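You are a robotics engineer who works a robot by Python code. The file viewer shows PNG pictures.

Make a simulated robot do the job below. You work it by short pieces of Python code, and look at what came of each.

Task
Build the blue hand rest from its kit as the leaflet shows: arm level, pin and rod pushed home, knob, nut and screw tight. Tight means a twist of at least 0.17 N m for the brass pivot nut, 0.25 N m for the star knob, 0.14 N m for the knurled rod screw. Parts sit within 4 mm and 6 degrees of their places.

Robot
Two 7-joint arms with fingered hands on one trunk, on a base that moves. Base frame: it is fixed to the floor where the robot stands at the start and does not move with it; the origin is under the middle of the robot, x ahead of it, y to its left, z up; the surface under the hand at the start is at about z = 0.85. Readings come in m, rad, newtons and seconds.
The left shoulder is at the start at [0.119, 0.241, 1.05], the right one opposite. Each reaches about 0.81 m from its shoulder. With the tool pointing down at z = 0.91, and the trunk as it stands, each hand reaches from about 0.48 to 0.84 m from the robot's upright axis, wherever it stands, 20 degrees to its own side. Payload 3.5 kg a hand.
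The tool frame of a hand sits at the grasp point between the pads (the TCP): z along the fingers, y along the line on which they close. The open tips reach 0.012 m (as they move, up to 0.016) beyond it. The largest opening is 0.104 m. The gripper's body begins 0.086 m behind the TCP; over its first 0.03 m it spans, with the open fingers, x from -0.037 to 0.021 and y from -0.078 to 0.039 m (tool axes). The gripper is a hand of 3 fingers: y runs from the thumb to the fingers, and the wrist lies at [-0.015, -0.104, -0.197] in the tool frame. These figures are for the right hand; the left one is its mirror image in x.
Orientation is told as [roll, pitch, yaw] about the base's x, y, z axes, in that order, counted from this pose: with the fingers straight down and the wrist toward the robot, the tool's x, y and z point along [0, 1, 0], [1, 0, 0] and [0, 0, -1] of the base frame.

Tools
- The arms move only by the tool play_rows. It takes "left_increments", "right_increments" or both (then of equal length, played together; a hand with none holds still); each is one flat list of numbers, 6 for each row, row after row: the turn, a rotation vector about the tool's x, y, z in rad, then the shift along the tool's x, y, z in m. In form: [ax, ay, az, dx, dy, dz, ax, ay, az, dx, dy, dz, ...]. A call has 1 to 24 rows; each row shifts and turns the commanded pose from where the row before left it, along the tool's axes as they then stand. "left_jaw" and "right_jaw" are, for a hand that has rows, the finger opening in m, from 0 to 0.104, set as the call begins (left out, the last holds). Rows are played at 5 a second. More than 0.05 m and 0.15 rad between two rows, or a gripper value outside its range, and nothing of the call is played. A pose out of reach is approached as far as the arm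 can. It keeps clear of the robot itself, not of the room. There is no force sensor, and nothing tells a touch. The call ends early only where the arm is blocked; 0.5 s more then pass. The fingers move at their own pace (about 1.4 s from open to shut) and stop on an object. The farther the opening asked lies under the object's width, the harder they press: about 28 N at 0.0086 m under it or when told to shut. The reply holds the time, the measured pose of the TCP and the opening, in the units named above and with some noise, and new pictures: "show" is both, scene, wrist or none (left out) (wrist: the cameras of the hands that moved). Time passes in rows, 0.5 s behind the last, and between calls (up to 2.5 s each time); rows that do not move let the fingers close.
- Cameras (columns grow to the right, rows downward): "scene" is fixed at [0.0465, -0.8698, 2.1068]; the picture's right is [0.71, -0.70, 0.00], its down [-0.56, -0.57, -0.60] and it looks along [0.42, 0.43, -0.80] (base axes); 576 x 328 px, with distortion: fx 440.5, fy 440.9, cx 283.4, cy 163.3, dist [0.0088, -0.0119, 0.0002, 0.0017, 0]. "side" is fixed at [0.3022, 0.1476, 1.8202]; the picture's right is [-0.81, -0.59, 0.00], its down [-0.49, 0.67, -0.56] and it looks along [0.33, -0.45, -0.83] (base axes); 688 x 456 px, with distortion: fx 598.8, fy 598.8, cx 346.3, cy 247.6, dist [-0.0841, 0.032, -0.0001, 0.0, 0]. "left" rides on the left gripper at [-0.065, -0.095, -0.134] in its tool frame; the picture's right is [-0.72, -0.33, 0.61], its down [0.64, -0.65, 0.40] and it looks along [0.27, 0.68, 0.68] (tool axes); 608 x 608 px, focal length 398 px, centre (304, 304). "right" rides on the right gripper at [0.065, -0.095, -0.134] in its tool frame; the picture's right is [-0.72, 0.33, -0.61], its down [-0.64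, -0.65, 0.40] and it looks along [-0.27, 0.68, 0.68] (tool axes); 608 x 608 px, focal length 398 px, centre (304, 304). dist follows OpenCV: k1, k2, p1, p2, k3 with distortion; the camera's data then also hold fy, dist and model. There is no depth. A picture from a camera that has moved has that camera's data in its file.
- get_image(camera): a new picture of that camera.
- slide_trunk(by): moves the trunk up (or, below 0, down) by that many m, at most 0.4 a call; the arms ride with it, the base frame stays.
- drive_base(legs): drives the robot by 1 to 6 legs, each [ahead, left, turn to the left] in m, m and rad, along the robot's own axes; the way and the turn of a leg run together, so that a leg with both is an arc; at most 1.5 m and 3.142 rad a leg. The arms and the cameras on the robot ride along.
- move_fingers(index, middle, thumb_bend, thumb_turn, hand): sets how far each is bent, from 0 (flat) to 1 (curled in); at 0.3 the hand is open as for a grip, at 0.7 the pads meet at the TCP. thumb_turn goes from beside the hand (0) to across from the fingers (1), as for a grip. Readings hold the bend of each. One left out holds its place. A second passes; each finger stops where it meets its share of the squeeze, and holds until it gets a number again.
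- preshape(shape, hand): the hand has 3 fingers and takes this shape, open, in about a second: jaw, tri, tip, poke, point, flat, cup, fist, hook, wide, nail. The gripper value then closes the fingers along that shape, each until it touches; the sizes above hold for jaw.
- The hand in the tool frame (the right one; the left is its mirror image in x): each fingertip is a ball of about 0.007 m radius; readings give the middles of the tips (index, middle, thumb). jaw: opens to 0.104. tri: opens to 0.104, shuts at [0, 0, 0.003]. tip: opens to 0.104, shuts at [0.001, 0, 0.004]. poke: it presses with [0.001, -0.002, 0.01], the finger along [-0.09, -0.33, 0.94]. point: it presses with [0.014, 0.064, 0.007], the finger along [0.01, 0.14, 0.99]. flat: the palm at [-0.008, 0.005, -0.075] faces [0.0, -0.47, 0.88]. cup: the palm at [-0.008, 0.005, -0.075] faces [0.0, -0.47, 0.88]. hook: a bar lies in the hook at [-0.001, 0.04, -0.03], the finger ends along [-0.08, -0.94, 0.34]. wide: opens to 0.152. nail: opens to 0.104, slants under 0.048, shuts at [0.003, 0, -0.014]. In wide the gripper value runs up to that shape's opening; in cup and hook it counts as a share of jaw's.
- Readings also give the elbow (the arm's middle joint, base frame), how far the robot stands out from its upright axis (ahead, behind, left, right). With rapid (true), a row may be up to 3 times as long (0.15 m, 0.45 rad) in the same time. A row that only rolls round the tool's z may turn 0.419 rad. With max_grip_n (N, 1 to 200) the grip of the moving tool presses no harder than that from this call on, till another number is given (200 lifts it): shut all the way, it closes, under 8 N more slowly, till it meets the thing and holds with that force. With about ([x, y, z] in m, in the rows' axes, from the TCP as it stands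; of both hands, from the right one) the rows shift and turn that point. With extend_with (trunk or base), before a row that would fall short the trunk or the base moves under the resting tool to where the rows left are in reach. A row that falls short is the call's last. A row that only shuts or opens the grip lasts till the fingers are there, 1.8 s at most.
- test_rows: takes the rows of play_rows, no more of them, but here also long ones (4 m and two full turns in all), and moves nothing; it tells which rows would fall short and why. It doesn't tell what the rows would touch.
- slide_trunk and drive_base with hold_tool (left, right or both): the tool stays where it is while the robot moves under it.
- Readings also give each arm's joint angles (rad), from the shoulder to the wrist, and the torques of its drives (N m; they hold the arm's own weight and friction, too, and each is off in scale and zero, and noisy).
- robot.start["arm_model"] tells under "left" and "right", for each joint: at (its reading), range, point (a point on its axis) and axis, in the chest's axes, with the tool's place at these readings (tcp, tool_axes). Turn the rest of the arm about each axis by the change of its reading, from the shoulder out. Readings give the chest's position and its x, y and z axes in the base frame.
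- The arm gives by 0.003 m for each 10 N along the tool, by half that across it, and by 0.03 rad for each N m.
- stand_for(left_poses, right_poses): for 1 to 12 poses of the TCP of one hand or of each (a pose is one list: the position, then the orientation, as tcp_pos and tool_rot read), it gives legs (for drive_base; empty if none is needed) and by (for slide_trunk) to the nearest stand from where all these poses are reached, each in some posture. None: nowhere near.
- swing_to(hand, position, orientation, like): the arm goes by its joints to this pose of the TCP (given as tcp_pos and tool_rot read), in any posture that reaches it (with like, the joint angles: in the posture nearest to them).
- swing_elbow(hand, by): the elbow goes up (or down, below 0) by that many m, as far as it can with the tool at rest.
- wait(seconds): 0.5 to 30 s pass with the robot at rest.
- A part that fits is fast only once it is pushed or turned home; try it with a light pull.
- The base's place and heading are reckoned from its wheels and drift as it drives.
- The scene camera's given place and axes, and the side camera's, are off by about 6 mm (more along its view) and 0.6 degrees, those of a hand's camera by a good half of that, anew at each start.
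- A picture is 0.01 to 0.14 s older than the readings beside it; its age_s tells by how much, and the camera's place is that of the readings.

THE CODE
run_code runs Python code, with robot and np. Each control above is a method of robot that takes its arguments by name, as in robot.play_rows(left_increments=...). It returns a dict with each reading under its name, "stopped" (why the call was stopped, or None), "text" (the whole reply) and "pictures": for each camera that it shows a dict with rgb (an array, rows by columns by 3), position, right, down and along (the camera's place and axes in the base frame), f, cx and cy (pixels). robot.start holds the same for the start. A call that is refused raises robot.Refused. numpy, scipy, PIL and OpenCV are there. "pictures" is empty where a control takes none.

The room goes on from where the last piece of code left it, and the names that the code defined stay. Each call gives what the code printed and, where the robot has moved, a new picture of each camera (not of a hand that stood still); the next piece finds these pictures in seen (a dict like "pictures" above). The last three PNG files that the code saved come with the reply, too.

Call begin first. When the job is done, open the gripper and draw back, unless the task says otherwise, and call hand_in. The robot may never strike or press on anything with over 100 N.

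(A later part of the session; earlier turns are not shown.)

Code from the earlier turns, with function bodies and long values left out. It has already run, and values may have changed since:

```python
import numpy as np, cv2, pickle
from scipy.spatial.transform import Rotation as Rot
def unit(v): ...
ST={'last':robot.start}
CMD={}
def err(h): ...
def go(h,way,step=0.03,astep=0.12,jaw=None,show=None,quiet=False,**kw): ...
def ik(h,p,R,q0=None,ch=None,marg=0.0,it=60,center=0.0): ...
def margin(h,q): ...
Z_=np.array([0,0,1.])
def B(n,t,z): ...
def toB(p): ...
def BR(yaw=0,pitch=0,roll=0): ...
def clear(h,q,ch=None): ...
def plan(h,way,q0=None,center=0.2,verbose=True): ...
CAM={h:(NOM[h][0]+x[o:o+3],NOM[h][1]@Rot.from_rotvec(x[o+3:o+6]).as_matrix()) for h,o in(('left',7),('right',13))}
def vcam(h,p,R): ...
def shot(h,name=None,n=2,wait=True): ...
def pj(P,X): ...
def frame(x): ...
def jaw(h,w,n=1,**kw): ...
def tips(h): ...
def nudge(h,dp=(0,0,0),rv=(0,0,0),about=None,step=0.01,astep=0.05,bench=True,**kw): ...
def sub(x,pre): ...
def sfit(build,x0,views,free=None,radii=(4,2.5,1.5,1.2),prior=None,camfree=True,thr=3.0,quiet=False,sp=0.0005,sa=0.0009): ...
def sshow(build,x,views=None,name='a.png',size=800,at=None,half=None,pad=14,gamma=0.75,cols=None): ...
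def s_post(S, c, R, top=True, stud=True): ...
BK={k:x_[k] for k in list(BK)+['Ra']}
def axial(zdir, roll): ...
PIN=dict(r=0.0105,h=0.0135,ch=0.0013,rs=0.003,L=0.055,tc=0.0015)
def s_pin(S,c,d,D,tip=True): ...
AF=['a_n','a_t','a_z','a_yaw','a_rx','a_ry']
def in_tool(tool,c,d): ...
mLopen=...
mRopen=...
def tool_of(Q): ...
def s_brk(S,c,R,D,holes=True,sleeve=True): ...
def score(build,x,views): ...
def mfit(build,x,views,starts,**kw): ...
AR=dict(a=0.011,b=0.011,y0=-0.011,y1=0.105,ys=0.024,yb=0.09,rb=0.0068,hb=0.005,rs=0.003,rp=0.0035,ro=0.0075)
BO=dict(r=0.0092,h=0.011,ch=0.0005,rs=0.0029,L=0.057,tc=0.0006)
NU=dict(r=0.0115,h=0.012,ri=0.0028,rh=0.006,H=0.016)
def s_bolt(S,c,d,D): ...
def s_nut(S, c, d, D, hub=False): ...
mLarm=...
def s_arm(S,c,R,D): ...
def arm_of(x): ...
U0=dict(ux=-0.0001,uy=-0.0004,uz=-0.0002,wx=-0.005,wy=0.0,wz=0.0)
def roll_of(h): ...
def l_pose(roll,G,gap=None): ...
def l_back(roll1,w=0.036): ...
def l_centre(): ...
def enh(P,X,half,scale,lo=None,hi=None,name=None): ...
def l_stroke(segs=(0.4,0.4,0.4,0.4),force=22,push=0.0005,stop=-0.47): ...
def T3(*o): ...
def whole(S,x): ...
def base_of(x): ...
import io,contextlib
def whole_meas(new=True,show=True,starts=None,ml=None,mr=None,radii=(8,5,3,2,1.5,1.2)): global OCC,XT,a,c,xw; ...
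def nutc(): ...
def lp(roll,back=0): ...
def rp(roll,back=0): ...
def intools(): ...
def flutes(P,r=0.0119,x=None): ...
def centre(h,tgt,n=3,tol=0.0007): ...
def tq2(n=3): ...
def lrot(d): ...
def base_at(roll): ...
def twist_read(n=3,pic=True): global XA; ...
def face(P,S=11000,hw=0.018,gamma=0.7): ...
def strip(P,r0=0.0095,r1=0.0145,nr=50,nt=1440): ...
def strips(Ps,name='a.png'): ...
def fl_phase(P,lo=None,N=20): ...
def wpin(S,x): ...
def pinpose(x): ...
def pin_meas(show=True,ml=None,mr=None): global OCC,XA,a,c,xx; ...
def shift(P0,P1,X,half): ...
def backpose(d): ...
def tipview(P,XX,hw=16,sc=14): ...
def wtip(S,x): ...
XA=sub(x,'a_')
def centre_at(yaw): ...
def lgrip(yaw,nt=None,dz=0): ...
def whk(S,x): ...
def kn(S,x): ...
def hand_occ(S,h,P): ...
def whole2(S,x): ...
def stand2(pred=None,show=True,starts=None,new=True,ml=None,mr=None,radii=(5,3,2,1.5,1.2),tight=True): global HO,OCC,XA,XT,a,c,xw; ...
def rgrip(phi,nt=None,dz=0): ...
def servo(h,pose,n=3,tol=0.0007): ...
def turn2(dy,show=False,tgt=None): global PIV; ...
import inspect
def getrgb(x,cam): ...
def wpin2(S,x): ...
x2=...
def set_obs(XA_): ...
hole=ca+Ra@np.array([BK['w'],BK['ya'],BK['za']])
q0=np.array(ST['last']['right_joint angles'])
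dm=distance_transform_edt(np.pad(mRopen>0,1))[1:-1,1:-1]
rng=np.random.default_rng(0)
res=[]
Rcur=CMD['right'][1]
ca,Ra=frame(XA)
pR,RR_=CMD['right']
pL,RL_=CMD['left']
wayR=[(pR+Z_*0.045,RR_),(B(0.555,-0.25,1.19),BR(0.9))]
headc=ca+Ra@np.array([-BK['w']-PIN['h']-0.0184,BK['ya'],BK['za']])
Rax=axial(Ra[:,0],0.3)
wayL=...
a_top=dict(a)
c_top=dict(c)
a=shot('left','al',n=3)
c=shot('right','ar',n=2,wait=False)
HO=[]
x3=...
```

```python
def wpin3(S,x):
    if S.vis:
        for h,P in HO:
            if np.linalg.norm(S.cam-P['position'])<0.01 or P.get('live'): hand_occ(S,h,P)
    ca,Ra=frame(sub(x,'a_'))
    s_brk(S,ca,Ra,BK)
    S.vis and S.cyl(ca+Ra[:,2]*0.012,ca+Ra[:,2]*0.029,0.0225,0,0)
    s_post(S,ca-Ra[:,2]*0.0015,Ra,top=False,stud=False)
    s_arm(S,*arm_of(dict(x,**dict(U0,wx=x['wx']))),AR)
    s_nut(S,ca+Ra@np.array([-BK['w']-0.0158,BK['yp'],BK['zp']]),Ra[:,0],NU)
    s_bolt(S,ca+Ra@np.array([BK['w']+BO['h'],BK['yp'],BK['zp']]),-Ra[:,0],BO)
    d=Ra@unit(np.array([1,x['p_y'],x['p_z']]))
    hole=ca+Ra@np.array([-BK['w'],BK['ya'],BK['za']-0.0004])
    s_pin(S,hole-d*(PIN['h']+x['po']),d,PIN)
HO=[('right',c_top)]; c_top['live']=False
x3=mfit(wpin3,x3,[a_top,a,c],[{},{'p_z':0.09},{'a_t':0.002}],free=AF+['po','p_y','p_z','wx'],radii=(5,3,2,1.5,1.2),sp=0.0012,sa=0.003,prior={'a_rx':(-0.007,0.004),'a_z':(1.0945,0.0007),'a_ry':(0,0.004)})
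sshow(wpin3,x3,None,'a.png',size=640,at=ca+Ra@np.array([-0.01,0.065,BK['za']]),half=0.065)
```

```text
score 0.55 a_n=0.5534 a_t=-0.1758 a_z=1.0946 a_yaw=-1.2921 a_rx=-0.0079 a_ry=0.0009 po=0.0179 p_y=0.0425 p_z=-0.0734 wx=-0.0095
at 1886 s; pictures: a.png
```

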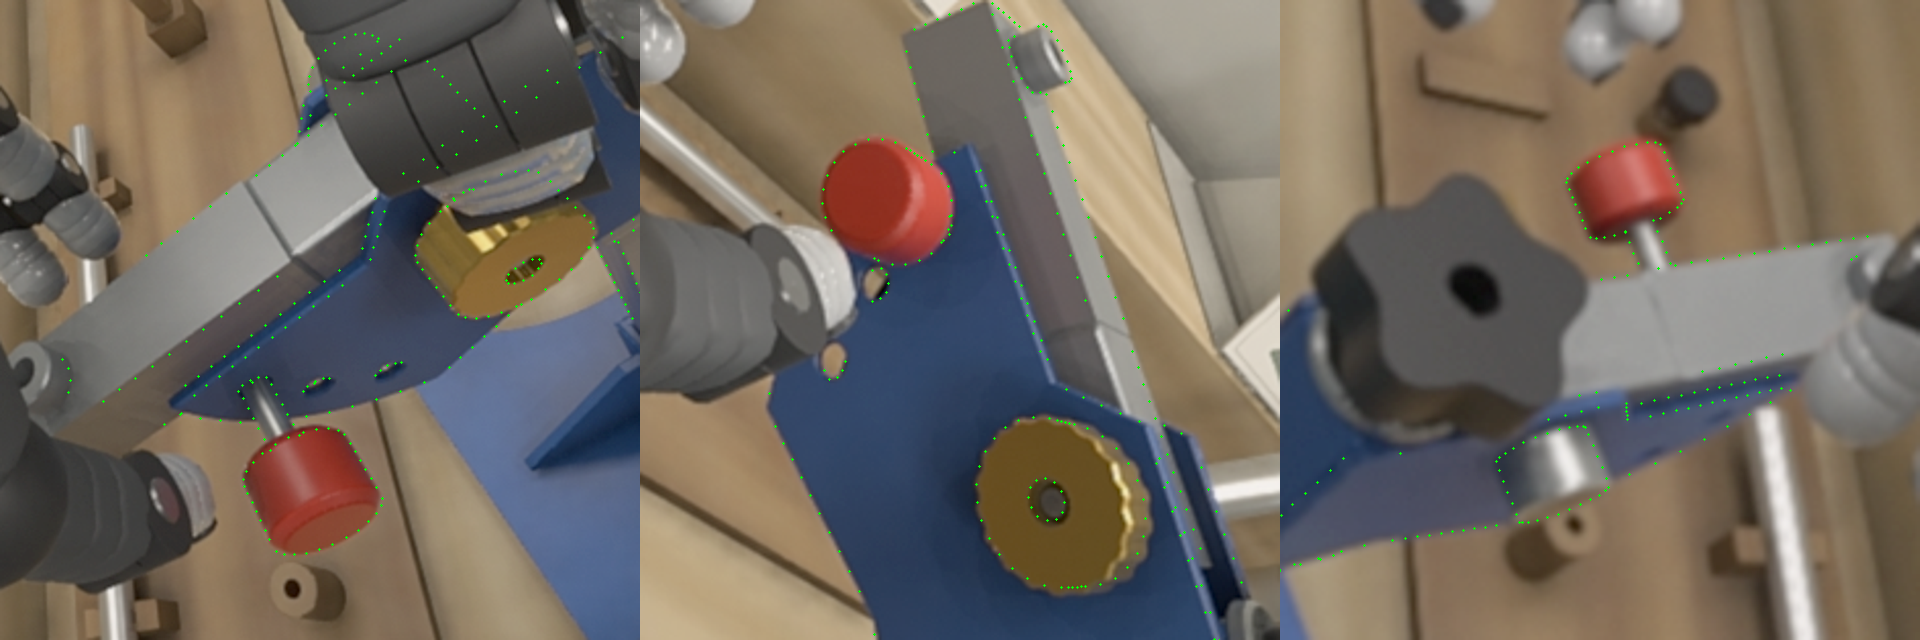

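```python
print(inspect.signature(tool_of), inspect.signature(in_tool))
XA=sub(x3,'a_'); ca,Ra=frame(XA)
HP=np.array([0,0.0008,-0.002])   # head face centre in the tool
def pin_look(show=True,ml=None,starts=None,fix=None):
    global a,c,x3,XA,HO,ca,Ra
    a=shot('left','al',n=2); c=shot('right','ar',n=2,wait=False); a['mask']=mLopen if ml is None else ml; c['mask']=mRopen
    a['live']=True; HO=[('left',a),('right',c)]; c['live']=True
    with contextlib.redirect_stdout(io.StringIO()):
        x3=mfit(wpin3,x3,[a,c],starts or [{},{'po':-0.002},{'p_z':0.05}],free=AF+['po','p_y','p_z','wx'],radii=(4,2.5,1.5,1.2),sp=0.0012,sa=0.003,prior={'a_rx':(-0.007,0.004),'a_z':(1.0946,0.0007),'a_ry':(0,0.01),'wx':(-0.006,0.005),'p_y':(0,0.08),'p_z':(0,0.08)})
    XA=sub(x3,'a_'); ca,Ra=frame(XA)
    p,R=tool_of(sfit.views[0]); hp=Ra.T@(p+R@HP-ca)-np.array([-BK['w']-PIN['h'],BK['ya'],BK['za']-0.0004])
    print('t %.0f sc %.2f'%(ST['last']['clock'],score(wpin3,x3,sfit.views)),{k:round(float(v),4) for k,v in x3.items() if k[0] in 'ap' or k=='wx'},'hand vs home',(hp*1000).round(1),'axis',(Ra.T@R[:,2]).round(3),'w',ST['last']['left_width'])
    if show: sshow(wpin3,x3,None,'a.png',size=700,at=ca+Ra@np.array([-0.01,0.07,BK['za']]),half=0.06)
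    return hp
tgt=ca+Ra@np.array([-BK['w']-PIN['h']-0.0179-0.016,BK['ya'],BK['za']-0.0004])
Rax=axial(Ra[:,0],0.3)
go('left',[(tgt-Rax@HP,Rax)],step=0.008,jaw=0.038)
hp=pin_look()
```

```text
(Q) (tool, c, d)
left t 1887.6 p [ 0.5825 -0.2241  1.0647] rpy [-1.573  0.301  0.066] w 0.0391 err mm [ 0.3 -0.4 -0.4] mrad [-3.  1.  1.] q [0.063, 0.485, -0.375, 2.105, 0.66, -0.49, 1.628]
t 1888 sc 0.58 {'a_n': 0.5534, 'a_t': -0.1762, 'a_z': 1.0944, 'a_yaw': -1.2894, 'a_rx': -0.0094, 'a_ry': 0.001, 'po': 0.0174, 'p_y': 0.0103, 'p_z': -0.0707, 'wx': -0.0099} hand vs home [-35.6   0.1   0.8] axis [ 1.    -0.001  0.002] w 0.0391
at 1888 s; pictures: scene, left, side, a.png
```

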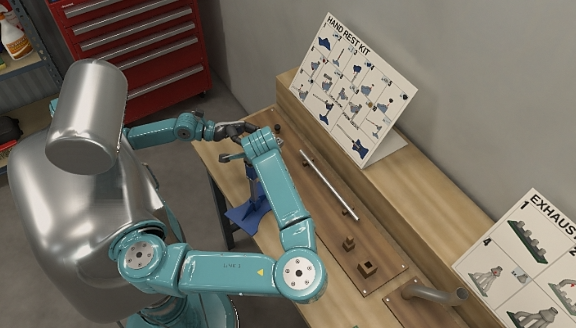

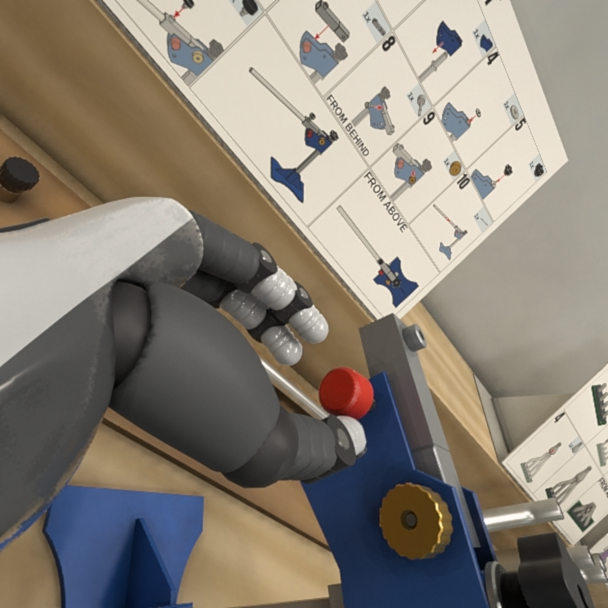

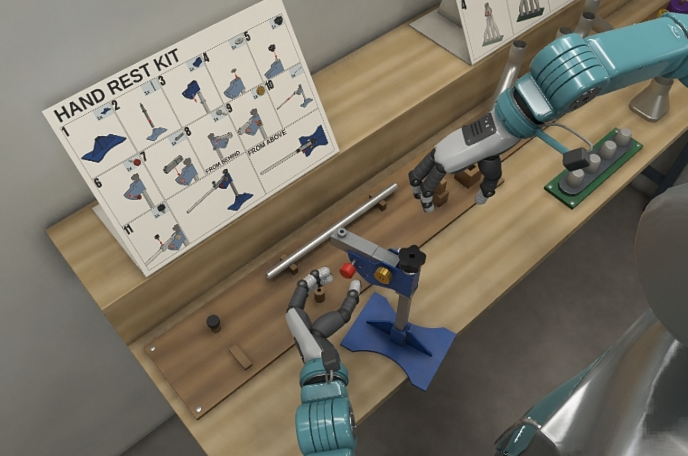

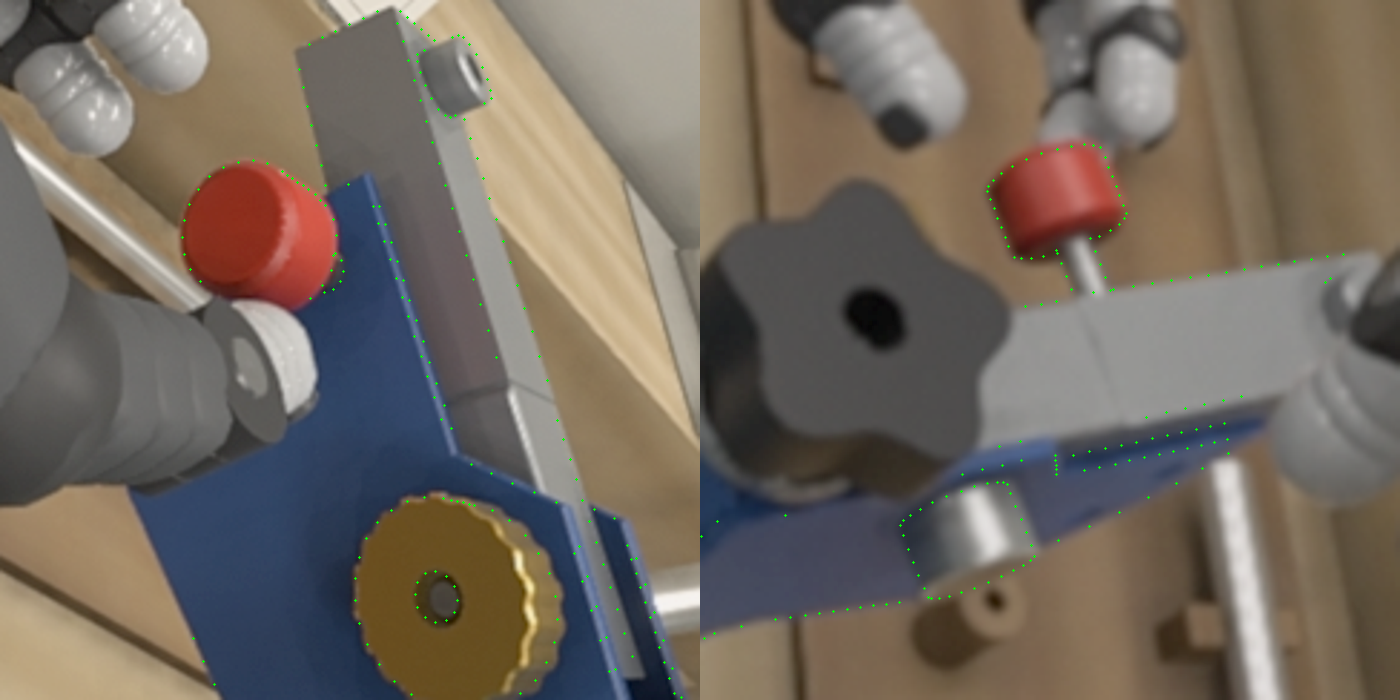

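```python
nudge('left',Ra@np.array([0.0172,-0.0001,-0.0011]),bench=False,step=0.004)
hp=pin_look(show=False)
nudge('left',Ra@(np.array([-0.0178,0,-0.0003])-hp)*0.8,bench=False,step=0.002,quiet=True)
r=jaw('left',0.014,n=3,max_grip_n=8); tips('left')
hp=pin_look(ml=mLarm,starts=[{},{'p_z':0.05},{'p_z':0.08,'po':-0.001}])
```

```text
left t 1889.6 p [ 0.5835 -0.2392  1.0643] rpy [-1.573  0.302  0.066] w 0.0391 err mm [0.2 1.7 0.3] mrad [-3.  2.  1.] q [0.084, 0.424, -0.394, 2.084, 0.616, -0.515, 1.625]
t 1890 sc 0.59 {'a_n': 0.5533, 'a_t': -0.1755, 'a_z': 1.0946, 'a_yaw': -1.2882, 'a_rx': -0.0089, 'a_ry': 0.0004, 'po': 0.0172, 'p_y': -0.0016, 'p_z': -0.0618, 'wx': -0.0092} hand vs home [-18.4   0.9  -0.3] axis [ 1.    -0.003  0.001] w 0.0391
tri w 0.0188 [[-0.0093, 0.0171, 0.0038], [0.0091, 0.014, 0.0032], [-0.0001, -0.015, 0.0023]] [0.63, 0.66, 0.63, 1.0]
t 1893 sc 0.59 {'a_n': 0.5543, 'a_t': -0.1753, 'a_z': 1.0941, 'a_yaw': -1.2888, 'a_rx': -0.0113, 'a_ry': -0.0012, 'po': 0.0175, 'p_y': -0.0751, 'p_z': -0.08, 'wx': -0.008} hand vs home [-18.2  -0.8   0.2] axis [ 1.    -0.002 -0.001] w 0.0181
at 1893 s; pictures: scene, left, side, a.png
```

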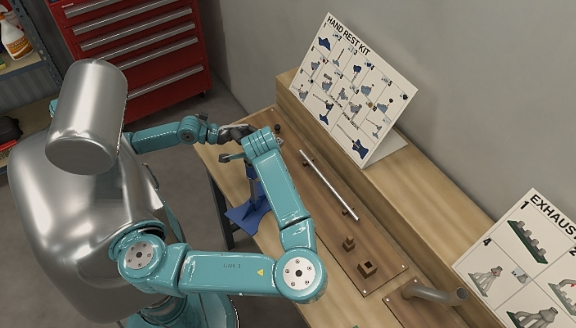

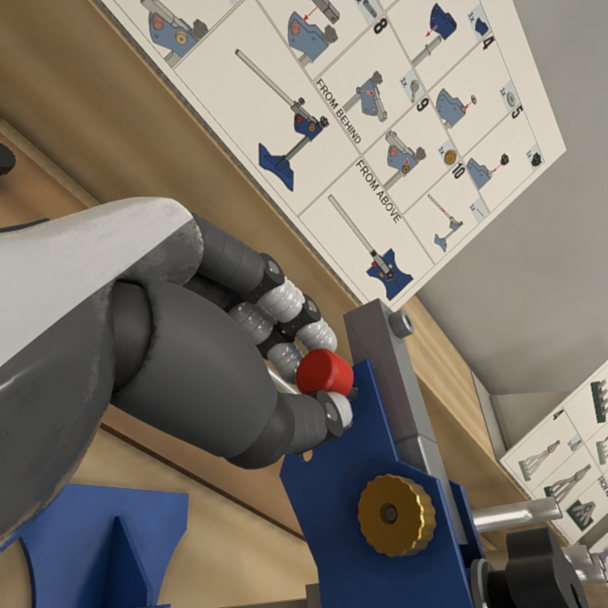

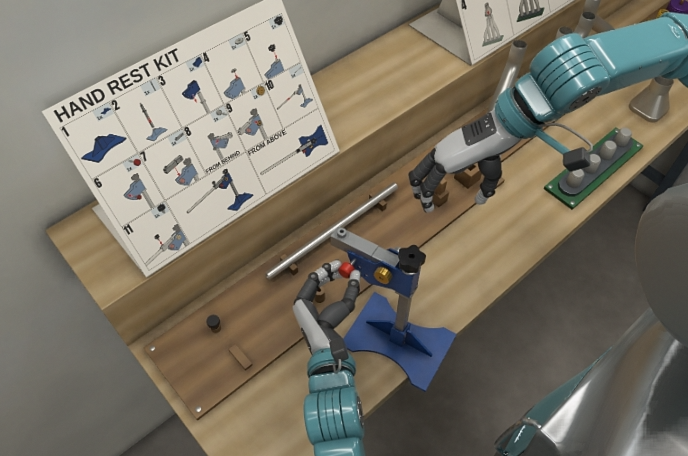

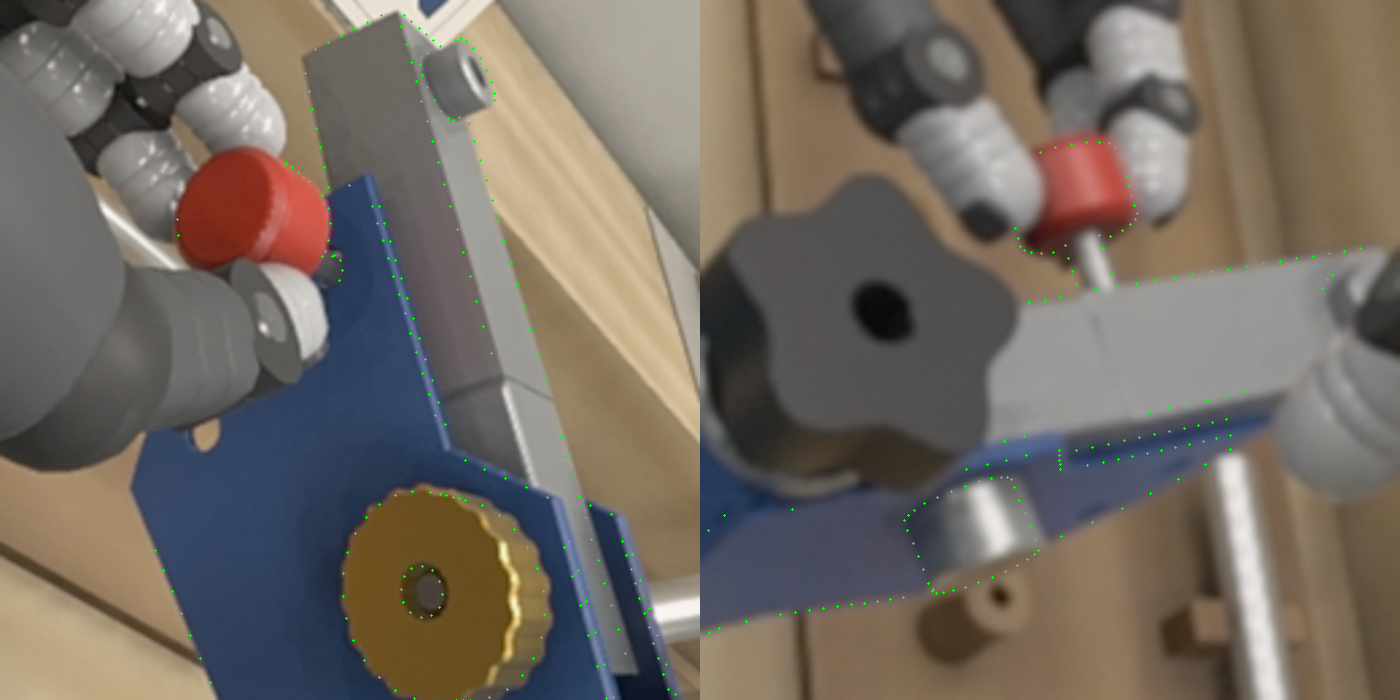

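```python
for i in range(3):
    Lh=0.025
    d=np.array([0,x3['p_y']*Lh,x3['p_z']*Lh])*0.85
    if np.abs(d).max()<0.0004: break
    nudge('left',Ra@d,bench=False,step=0.001,quiet=True)
    x3['p_y']*=0.5; x3['p_z']*=0.5
    hp=pin_look(ml=mLarm,starts=[{},{'p_z':0.03},{'p_y':0.03},{'p_z':-0.03,'p_y':-0.03}],show=True); tips('left')
    if x3['po']>0.021 or ST['last']['left_width']<0.015: print('abort'); break
```

```text
t 1894 sc 0.66 {'a_n': 0.5542, 'a_t': -0.1758, 'a_z': 1.0949, 'a_yaw': -1.2868, 'a_rx': -0.0125, 'a_ry': -0.0005, 'po': 0.0172, 'p_y': -0.0336, 'p_z': -0.0326, 'wx': -0.0029} hand vs home [-18.3  -2.   -1.5] axis [1. 0. 0.] w 0.0168
tri w 0.0168 [[-0.0089, 0.0162, 0.0041], [0.0087, 0.0127, 0.0033], [0.0003, -0.0147, 0.0025]] [0.63, 0.66, 0.63, 1.0]
t 1895 sc 0.69 {'a_n': 0.5543, 'a_t': -0.1759, 'a_z': 1.0943, 'a_yaw': -1.2831, 'a_rx': -0.0101, 'a_ry': 0.0007, 'po': 0.0167, 'p_y': -0.0357, 'p_z': -0.0127, 'wx': -0.0025} hand vs home [-18.1  -2.2  -2.4] axis [ 1.    -0.006 -0.   ] w 0.0138
tri w 0.0138 [[-0.0092, 0.0175, 0.0042], [0.0086, 0.0131, 0.0049], [-0.0015, -0.0153, 0.0027]] [0.62, 0.66, 0.65, 1.0]
abort
at 1895 s; pictures: scene, left, side, a.png
```

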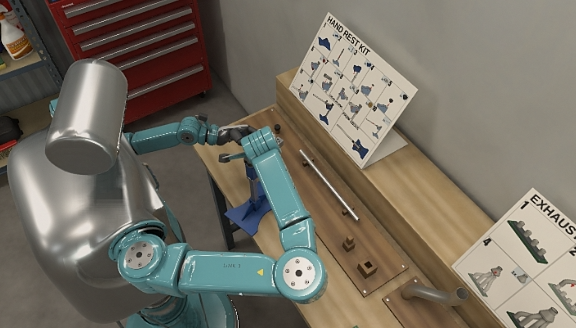

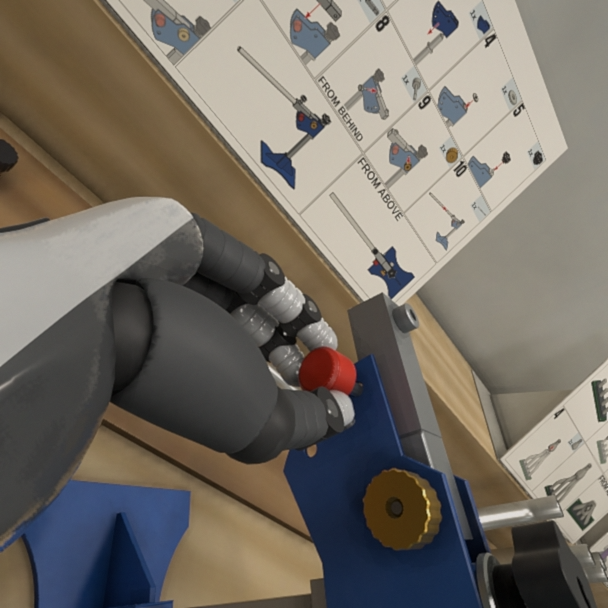

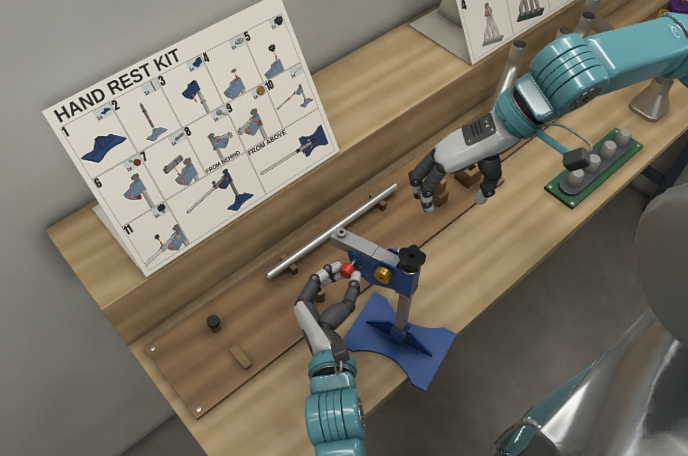

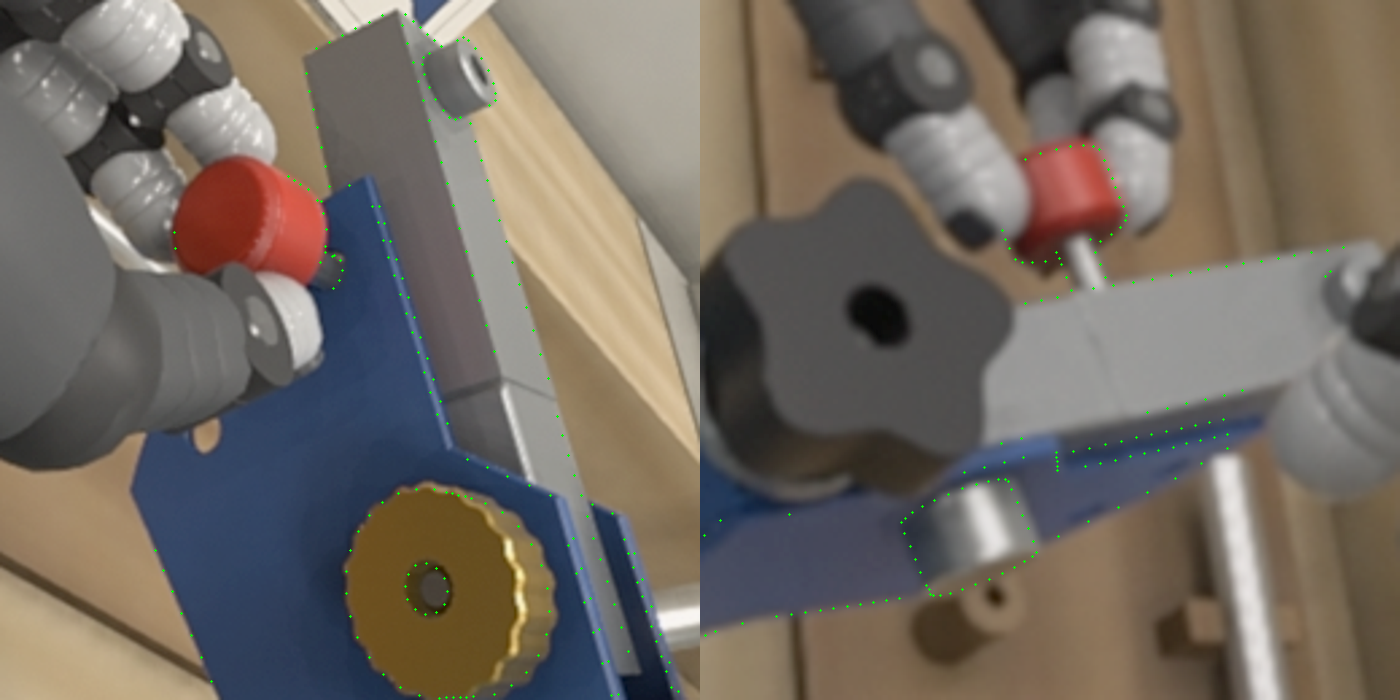

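```python
nudge('left',Ra@np.array([0,-0.0007,-0.0003]),bench=False,step=0.001,quiet=True)
nudge('left',Ra@np.array([0.004,0,0]),bench=False,step=0.001,quiet=True)
hp=pin_look(ml=mLarm,starts=[{},{'po':-0.002},{'po':-0.004,'p_y':0.03}],show=True); tips('left')
```

```text
t 1898 sc 0.68 {'a_n': 0.5536, 'a_t': -0.176, 'a_z': 1.0944, 'a_yaw': -1.2959, 'a_rx': -0.0085, 'a_ry': 0.0027, 'po': 0.0161, 'p_y': 0.0124, 'p_z': -0.0089, 'wx': 0.0003} hand vs home [-16.5  -3.8  -2.9] axis [1.    0.006 0.003] w 0.0167
tri w 0.0167 [[-0.0095, 0.0167, 0.0043], [0.0091, 0.0116, 0.0024], [-0.0012, -0.0145, 0.0036]] [0.63, 0.67, 0.64, 1.0]
at 1898 s; pictures: scene, left, side, a.png
```

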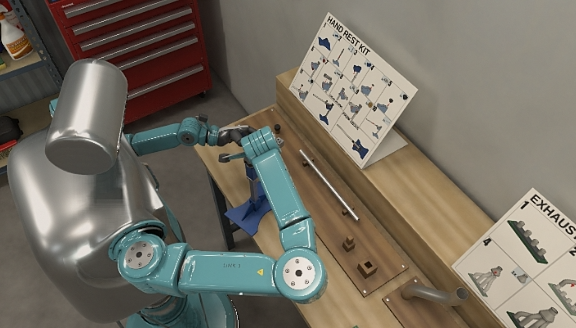

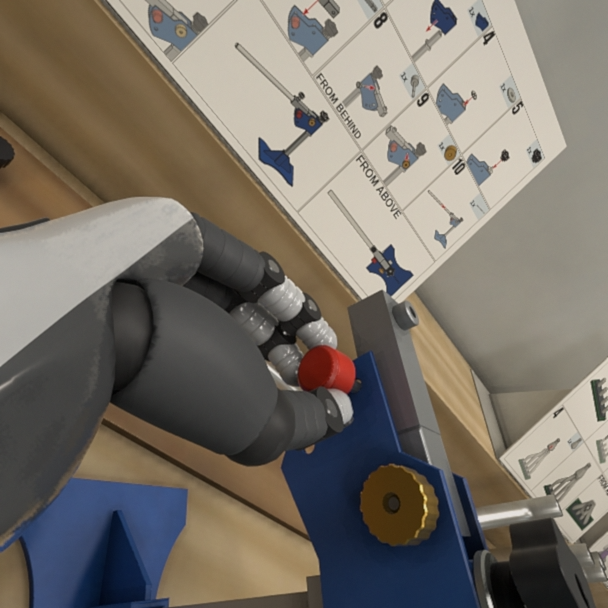

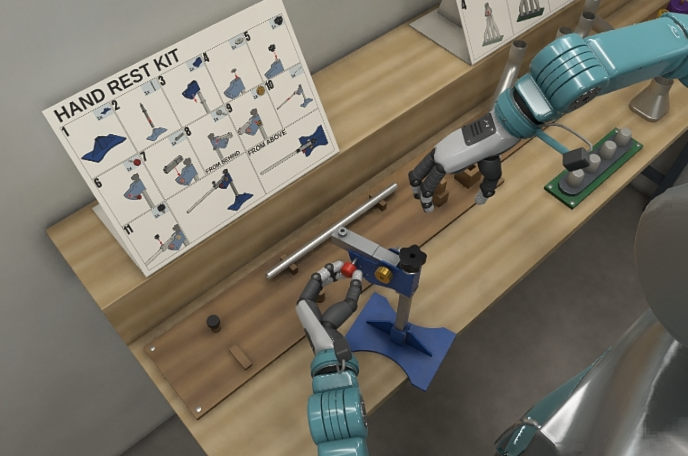

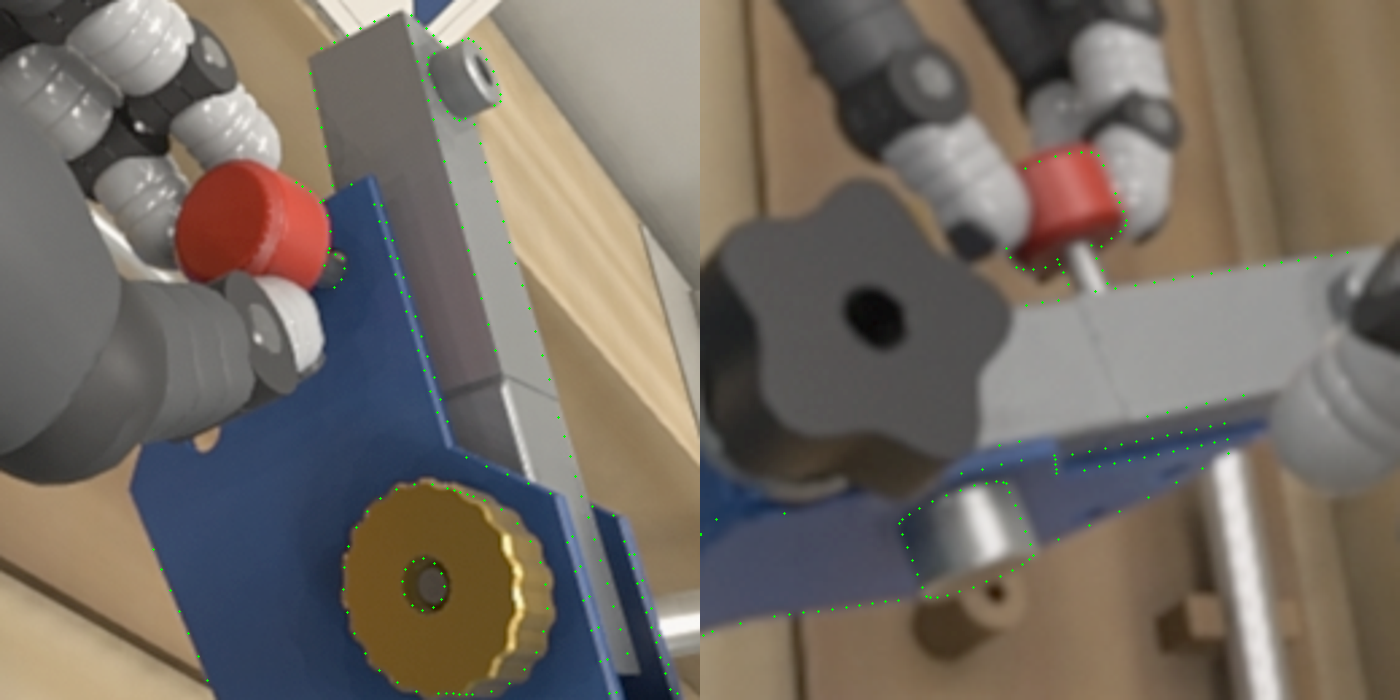

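```python
nudge('left',Ra@np.array([0.003,0.0003,0]),bench=False,step=0.001,quiet=True)
hp=pin_look(ml=mLarm,starts=[{},{'po':-0.002},{'po':-0.004}],show=True); tips('left'); print((Ra.T@err('left')[0]*1000).round(1))
```

```text
t 1900 sc 0.64 {'a_n': 0.5543, 'a_t': -0.1766, 'a_z': 1.0944, 'a_yaw': -1.2991, 'a_rx': -0.0102, 'a_ry': 0.0029, 'po': 0.0128, 'p_y': 0.0255, 'p_z': -0.024, 'wx': 0.0031} hand vs home [-13.5  -3.7  -3.1] axis [1.    0.011 0.003] w 0.0166
tri w 0.0166 [[-0.0092, 0.0161, 0.0041], [0.0091, 0.0109, 0.0031], [-0.0012, -0.0145, 0.0022]] [0.63, 0.68, 0.63, 1.0]
[-1.3  0.1  1.5]
at 1900 s; pictures: scene, left, side, a.png
```

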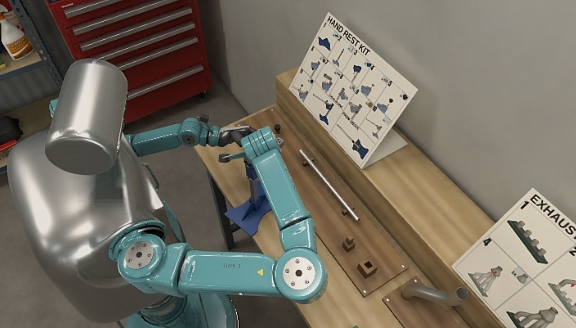

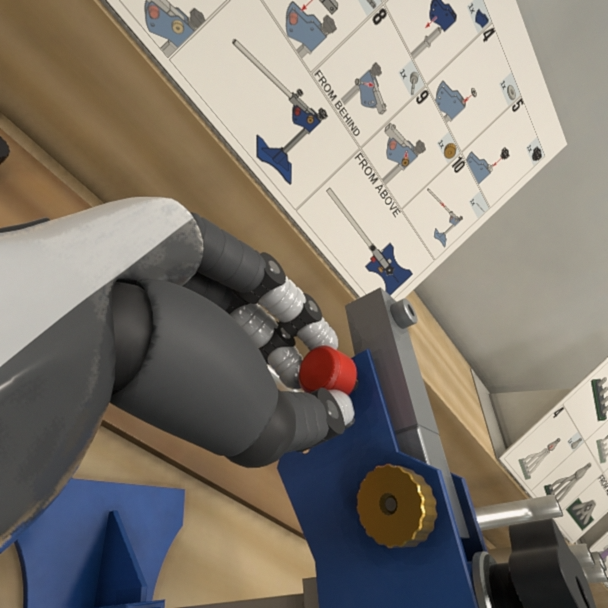

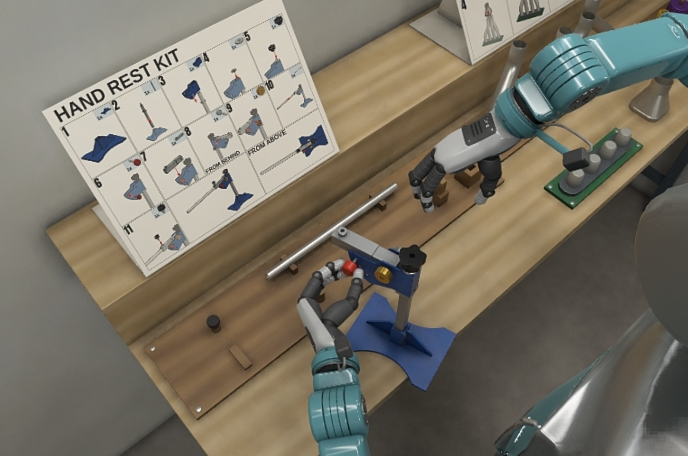

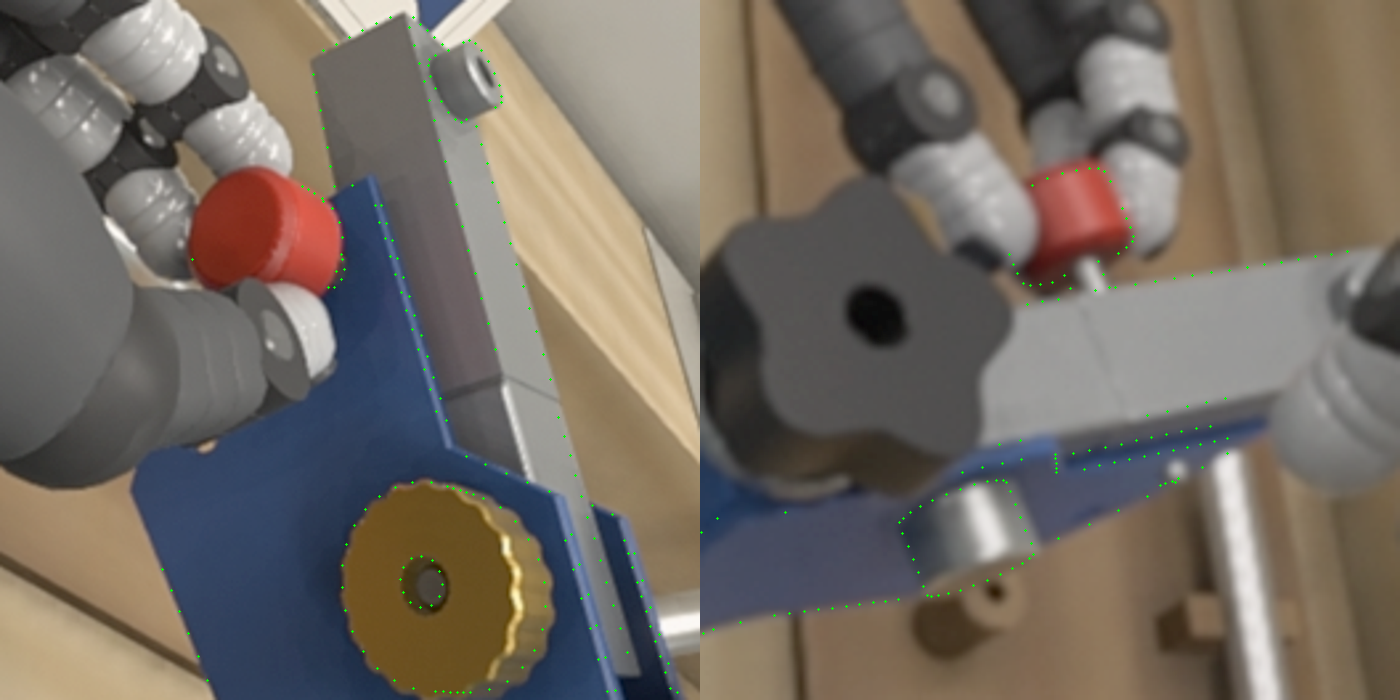

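```python
nudge('left',Ra@np.array([0.007,0.0015,0.0013]),bench=False,step=0.001,quiet=True)
x3['po']=0.006; x3['p_y']=0; x3['p_z']=0
hp=pin_look(ml=mLarm,starts=[{},{'po':-0.002},{'po':0.002}],show=False); tips('left'); print((Ra.T@err('left')[0]*1000).round(1))
jaw('left',0.036,n=5,max_grip_n=20)
nudge('left',Ra@np.array([-0.03,0.001,0.001]),bench=False,step=0.006,quiet=True)
hp=pin_look(ml=mLopen,starts=[{},{'po':-0.002},{'po':0.002}],show=True)
```

```text
t 1902 sc 0.63 {'a_n': 0.5539, 'a_t': -0.1771, 'a_z': 1.0947, 'a_yaw': -1.3013, 'a_rx': -0.0097, 'a_ry': 0.0048, 'po': 0.0051, 'p_y': 0.064, 'p_z': 0.0219, 'wx': 0.0029} hand vs home [-6.4 -2.5 -1.7] axis [1.    0.011 0.005] w 0.0158
tri w 0.0158 [[-0.008, 0.0157, 0.0049], [0.0095, 0.0117, 0.0031], [0.0007, -0.0147, 0.0031]] [0.62, 0.67, 0.64, 1.0]
[-1.1  1.   0.4]
t 1906 sc 0.61 {'a_n': 0.5535, 'a_t': -0.1766, 'a_z': 1.0949, 'a_yaw': -1.2935, 'a_rx': -0.0085, 'a_ry': 0.0018, 'po': 0.005, 'p_y': 0.0292, 'p_z': 0.0476, 'wx': -0.0011} hand vs home [-35.5  -1.5  -0.8] axis [1.    0.003 0.002] w 0.0343
at 1907 s; pictures: scene, left, side, a.png
```

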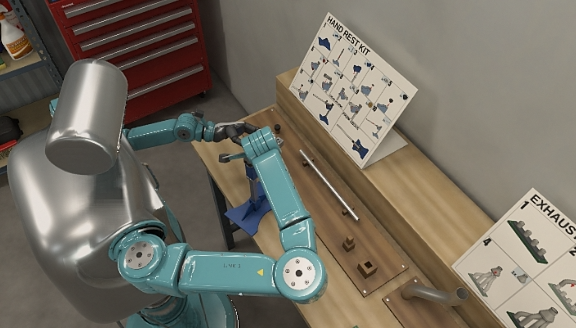

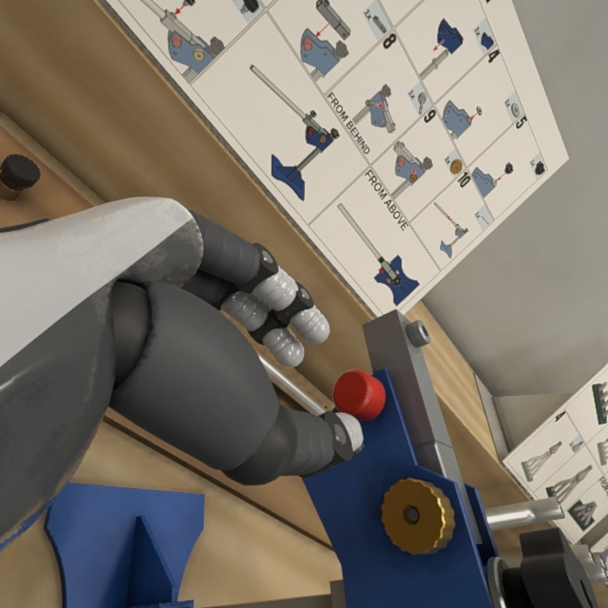

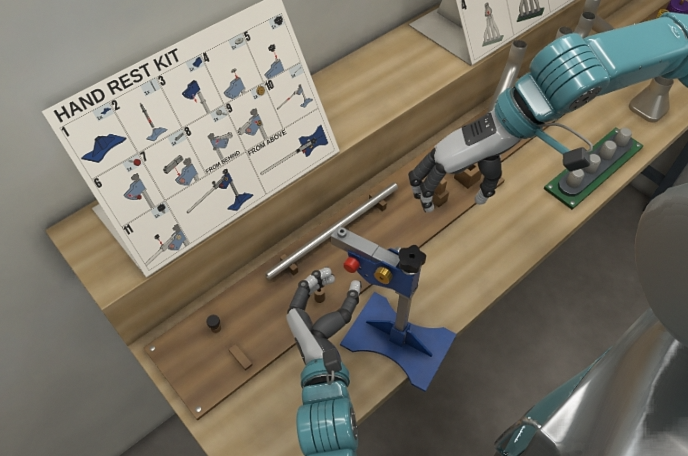

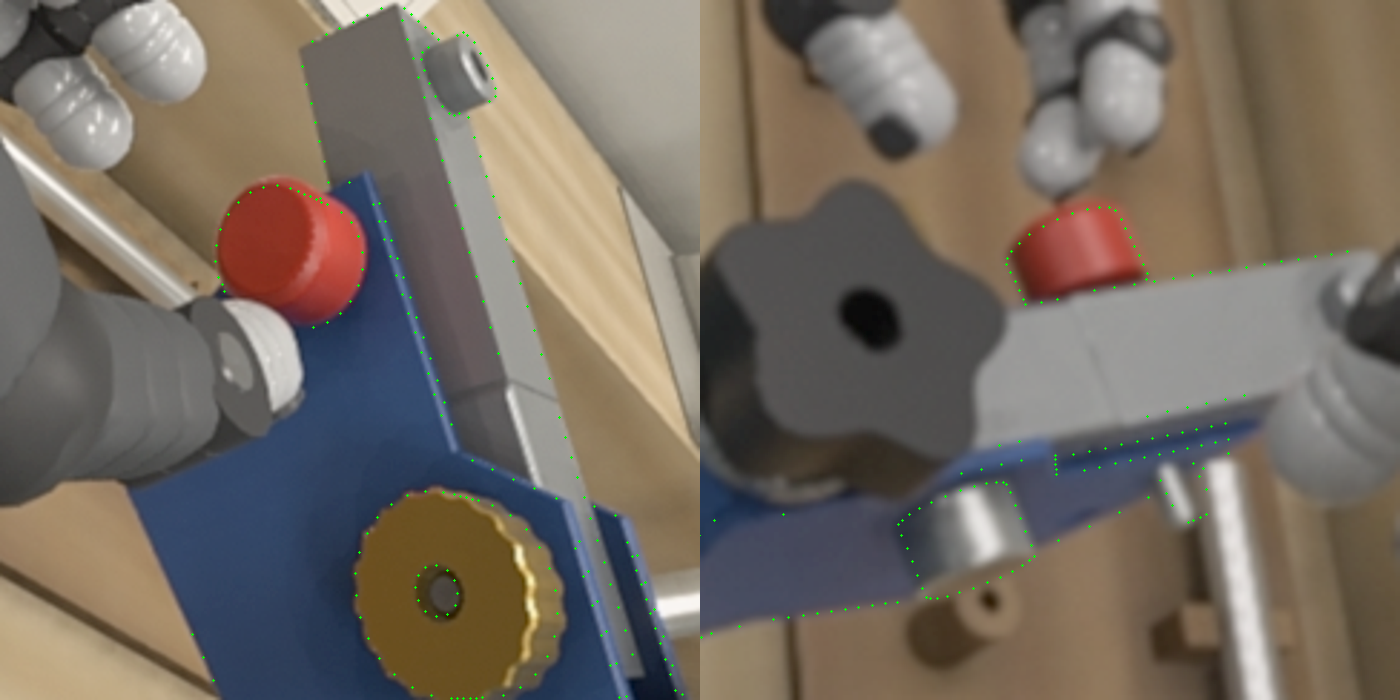

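```python
XA=sub(x3,'a_'); ca,Ra=frame(XA)
def pinch_pose(XA_,dz=0,tilt=0.15,xc=-0.0085):
    ca,Ra=frame(XA_)
    y=Ra@np.array([np.cos(tilt),0,np.sin(tilt)]); z=Ra@np.array([np.sin(tilt),0,-np.cos(tilt)]); R=np.array([np.cross(y,z),y,z]).T
    mid=ca+Ra@np.array([xc,BK['ya'],-0.0228])
    return mid-R@np.array([0,0,0.0037+dz]),R
pp,Rp=pinch_pose(XA); pL,RL_=CMD['left']
mid=Rot.from_rotvec(0.5*Rot.from_matrix(Rp@RL_.T).as_rotvec()).as_matrix()@RL_
wayL=[(pL-Ra[:,0]*0.015+Z_*0.01,RL_),(pp-Ra[:,0]*0.06+Z_*0.075,mid),pinch_pose(XA,dz=0.06),pinch_pose(XA,dz=0.032)]
plan('left',wayL)
print('right tcp',toB(CMD['right'][0]))
go('left',wayL,step=0.015,astep=0.12,jaw=0.064)
def pin_look2(show=True,ml=None,starts=None):
    global a,c,x3,XA,HO,ca,Ra
    a=shot('left','al',n=2); c=shot('right','ar',n=2,wait=False); a['mask']=mLopen if ml is None else ml; c['mask']=mRopen
    a['live']=True; HO=[('left',a),('right',c)]; c['live']=True; x3['p_y']=0; x3['p_z']=0
    with contextlib.redirect_stdout(io.StringIO()):
        x3=mfit(wpin3,x3,[a,c],starts or [{},{'po':-0.002},{'po':-0.004}],free=AF+['po','wx'],radii=(4,2.5,1.5,1.2),sp=0.0012,sa=0.003,prior={'a_rx':(-0.007,0.004),'a_z':(1.0946,0.0007),'a_ry':(0,0.01),'wx':(-0.003,0.005)})
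    XA=sub(x3,'a_'); ca,Ra=frame(XA)
    p,R=tool_of(sfit.views[0]); T=np.array(a['read']['left_fingertips'])
    print('t %.0f sc %.2f'%(ST['last']['clock'],score(wpin3,x3,sfit.views)),{k:round(float(v),4) for k,v in x3.items() if k[0]=='a' or k in('wx','po')},'w',ST['last']['left_width'])
    print('  tips in bracket',[(Ra.T@(p+R@t-ca)*1000).round(1).tolist() for t in T])
    if show: sshow(wpin3,x3,None,'a.png',size=700,at=ca+Ra@np.array([-0.005,0.075,BK['za']]),half=0.055)
    return p,R
pm=pin_look2()
```

```text
plan [ 0.612 -0.083  1.074] clear 0.083 palm-brk margin 0.37 err 0.0000 [ 0.03  0.48 -0.3   2.14  0.74 -0.53  1.56]
 plan [ 0.615 -0.087  1.15 ] clear 0.087 palm-brk margin 0.39 err 0.0000 [ 0.74  0.82 -0.62  1.97  1.56 -0.79  0.47]
 plan [ 0.629 -0.136  1.134] clear 0.088 palm-brk margin 0.59 err 0.0000 [ 1.3   0.56 -1.04  1.75  1.51 -1.17 -0.23]
 plan [ 0.63  -0.14   1.107] clear 0.062 palm-brk margin 0.77 err 0.0000 [ 1.26  0.56 -1.08  1.74  1.48 -1.11 -0.25]
right tcp [ 0.555 -0.25   1.19 ]
left t 1911.7 p [ 0.5866 -0.2698  1.1044] rpy [-0.012 -0.145 -1.5  ] w 0.0625 err mm [ 0.3  0.6 -2.3] mrad [3. 4. 5.] q [1.269, 0.565, -1.096, 1.74, 1.484, -1.107, -0.239]
t 1912 sc 0.65 {'a_n': 0.553, 'a_t': -0.1747, 'a_z': 1.0944, 'a_yaw': -1.2878, 'a_rx': -0.0077, 'a_ry': -0.0017, 'po': 0.0048, 'wx': 0.0073} w 0.0625
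  tips in bracket [[27.0, 75.1, 11.2], [27.1, 94.5, 11.9], [-51.1, 84.9, 1.9]]
at 1912 s; pictures: scene, left, side, a.png
```

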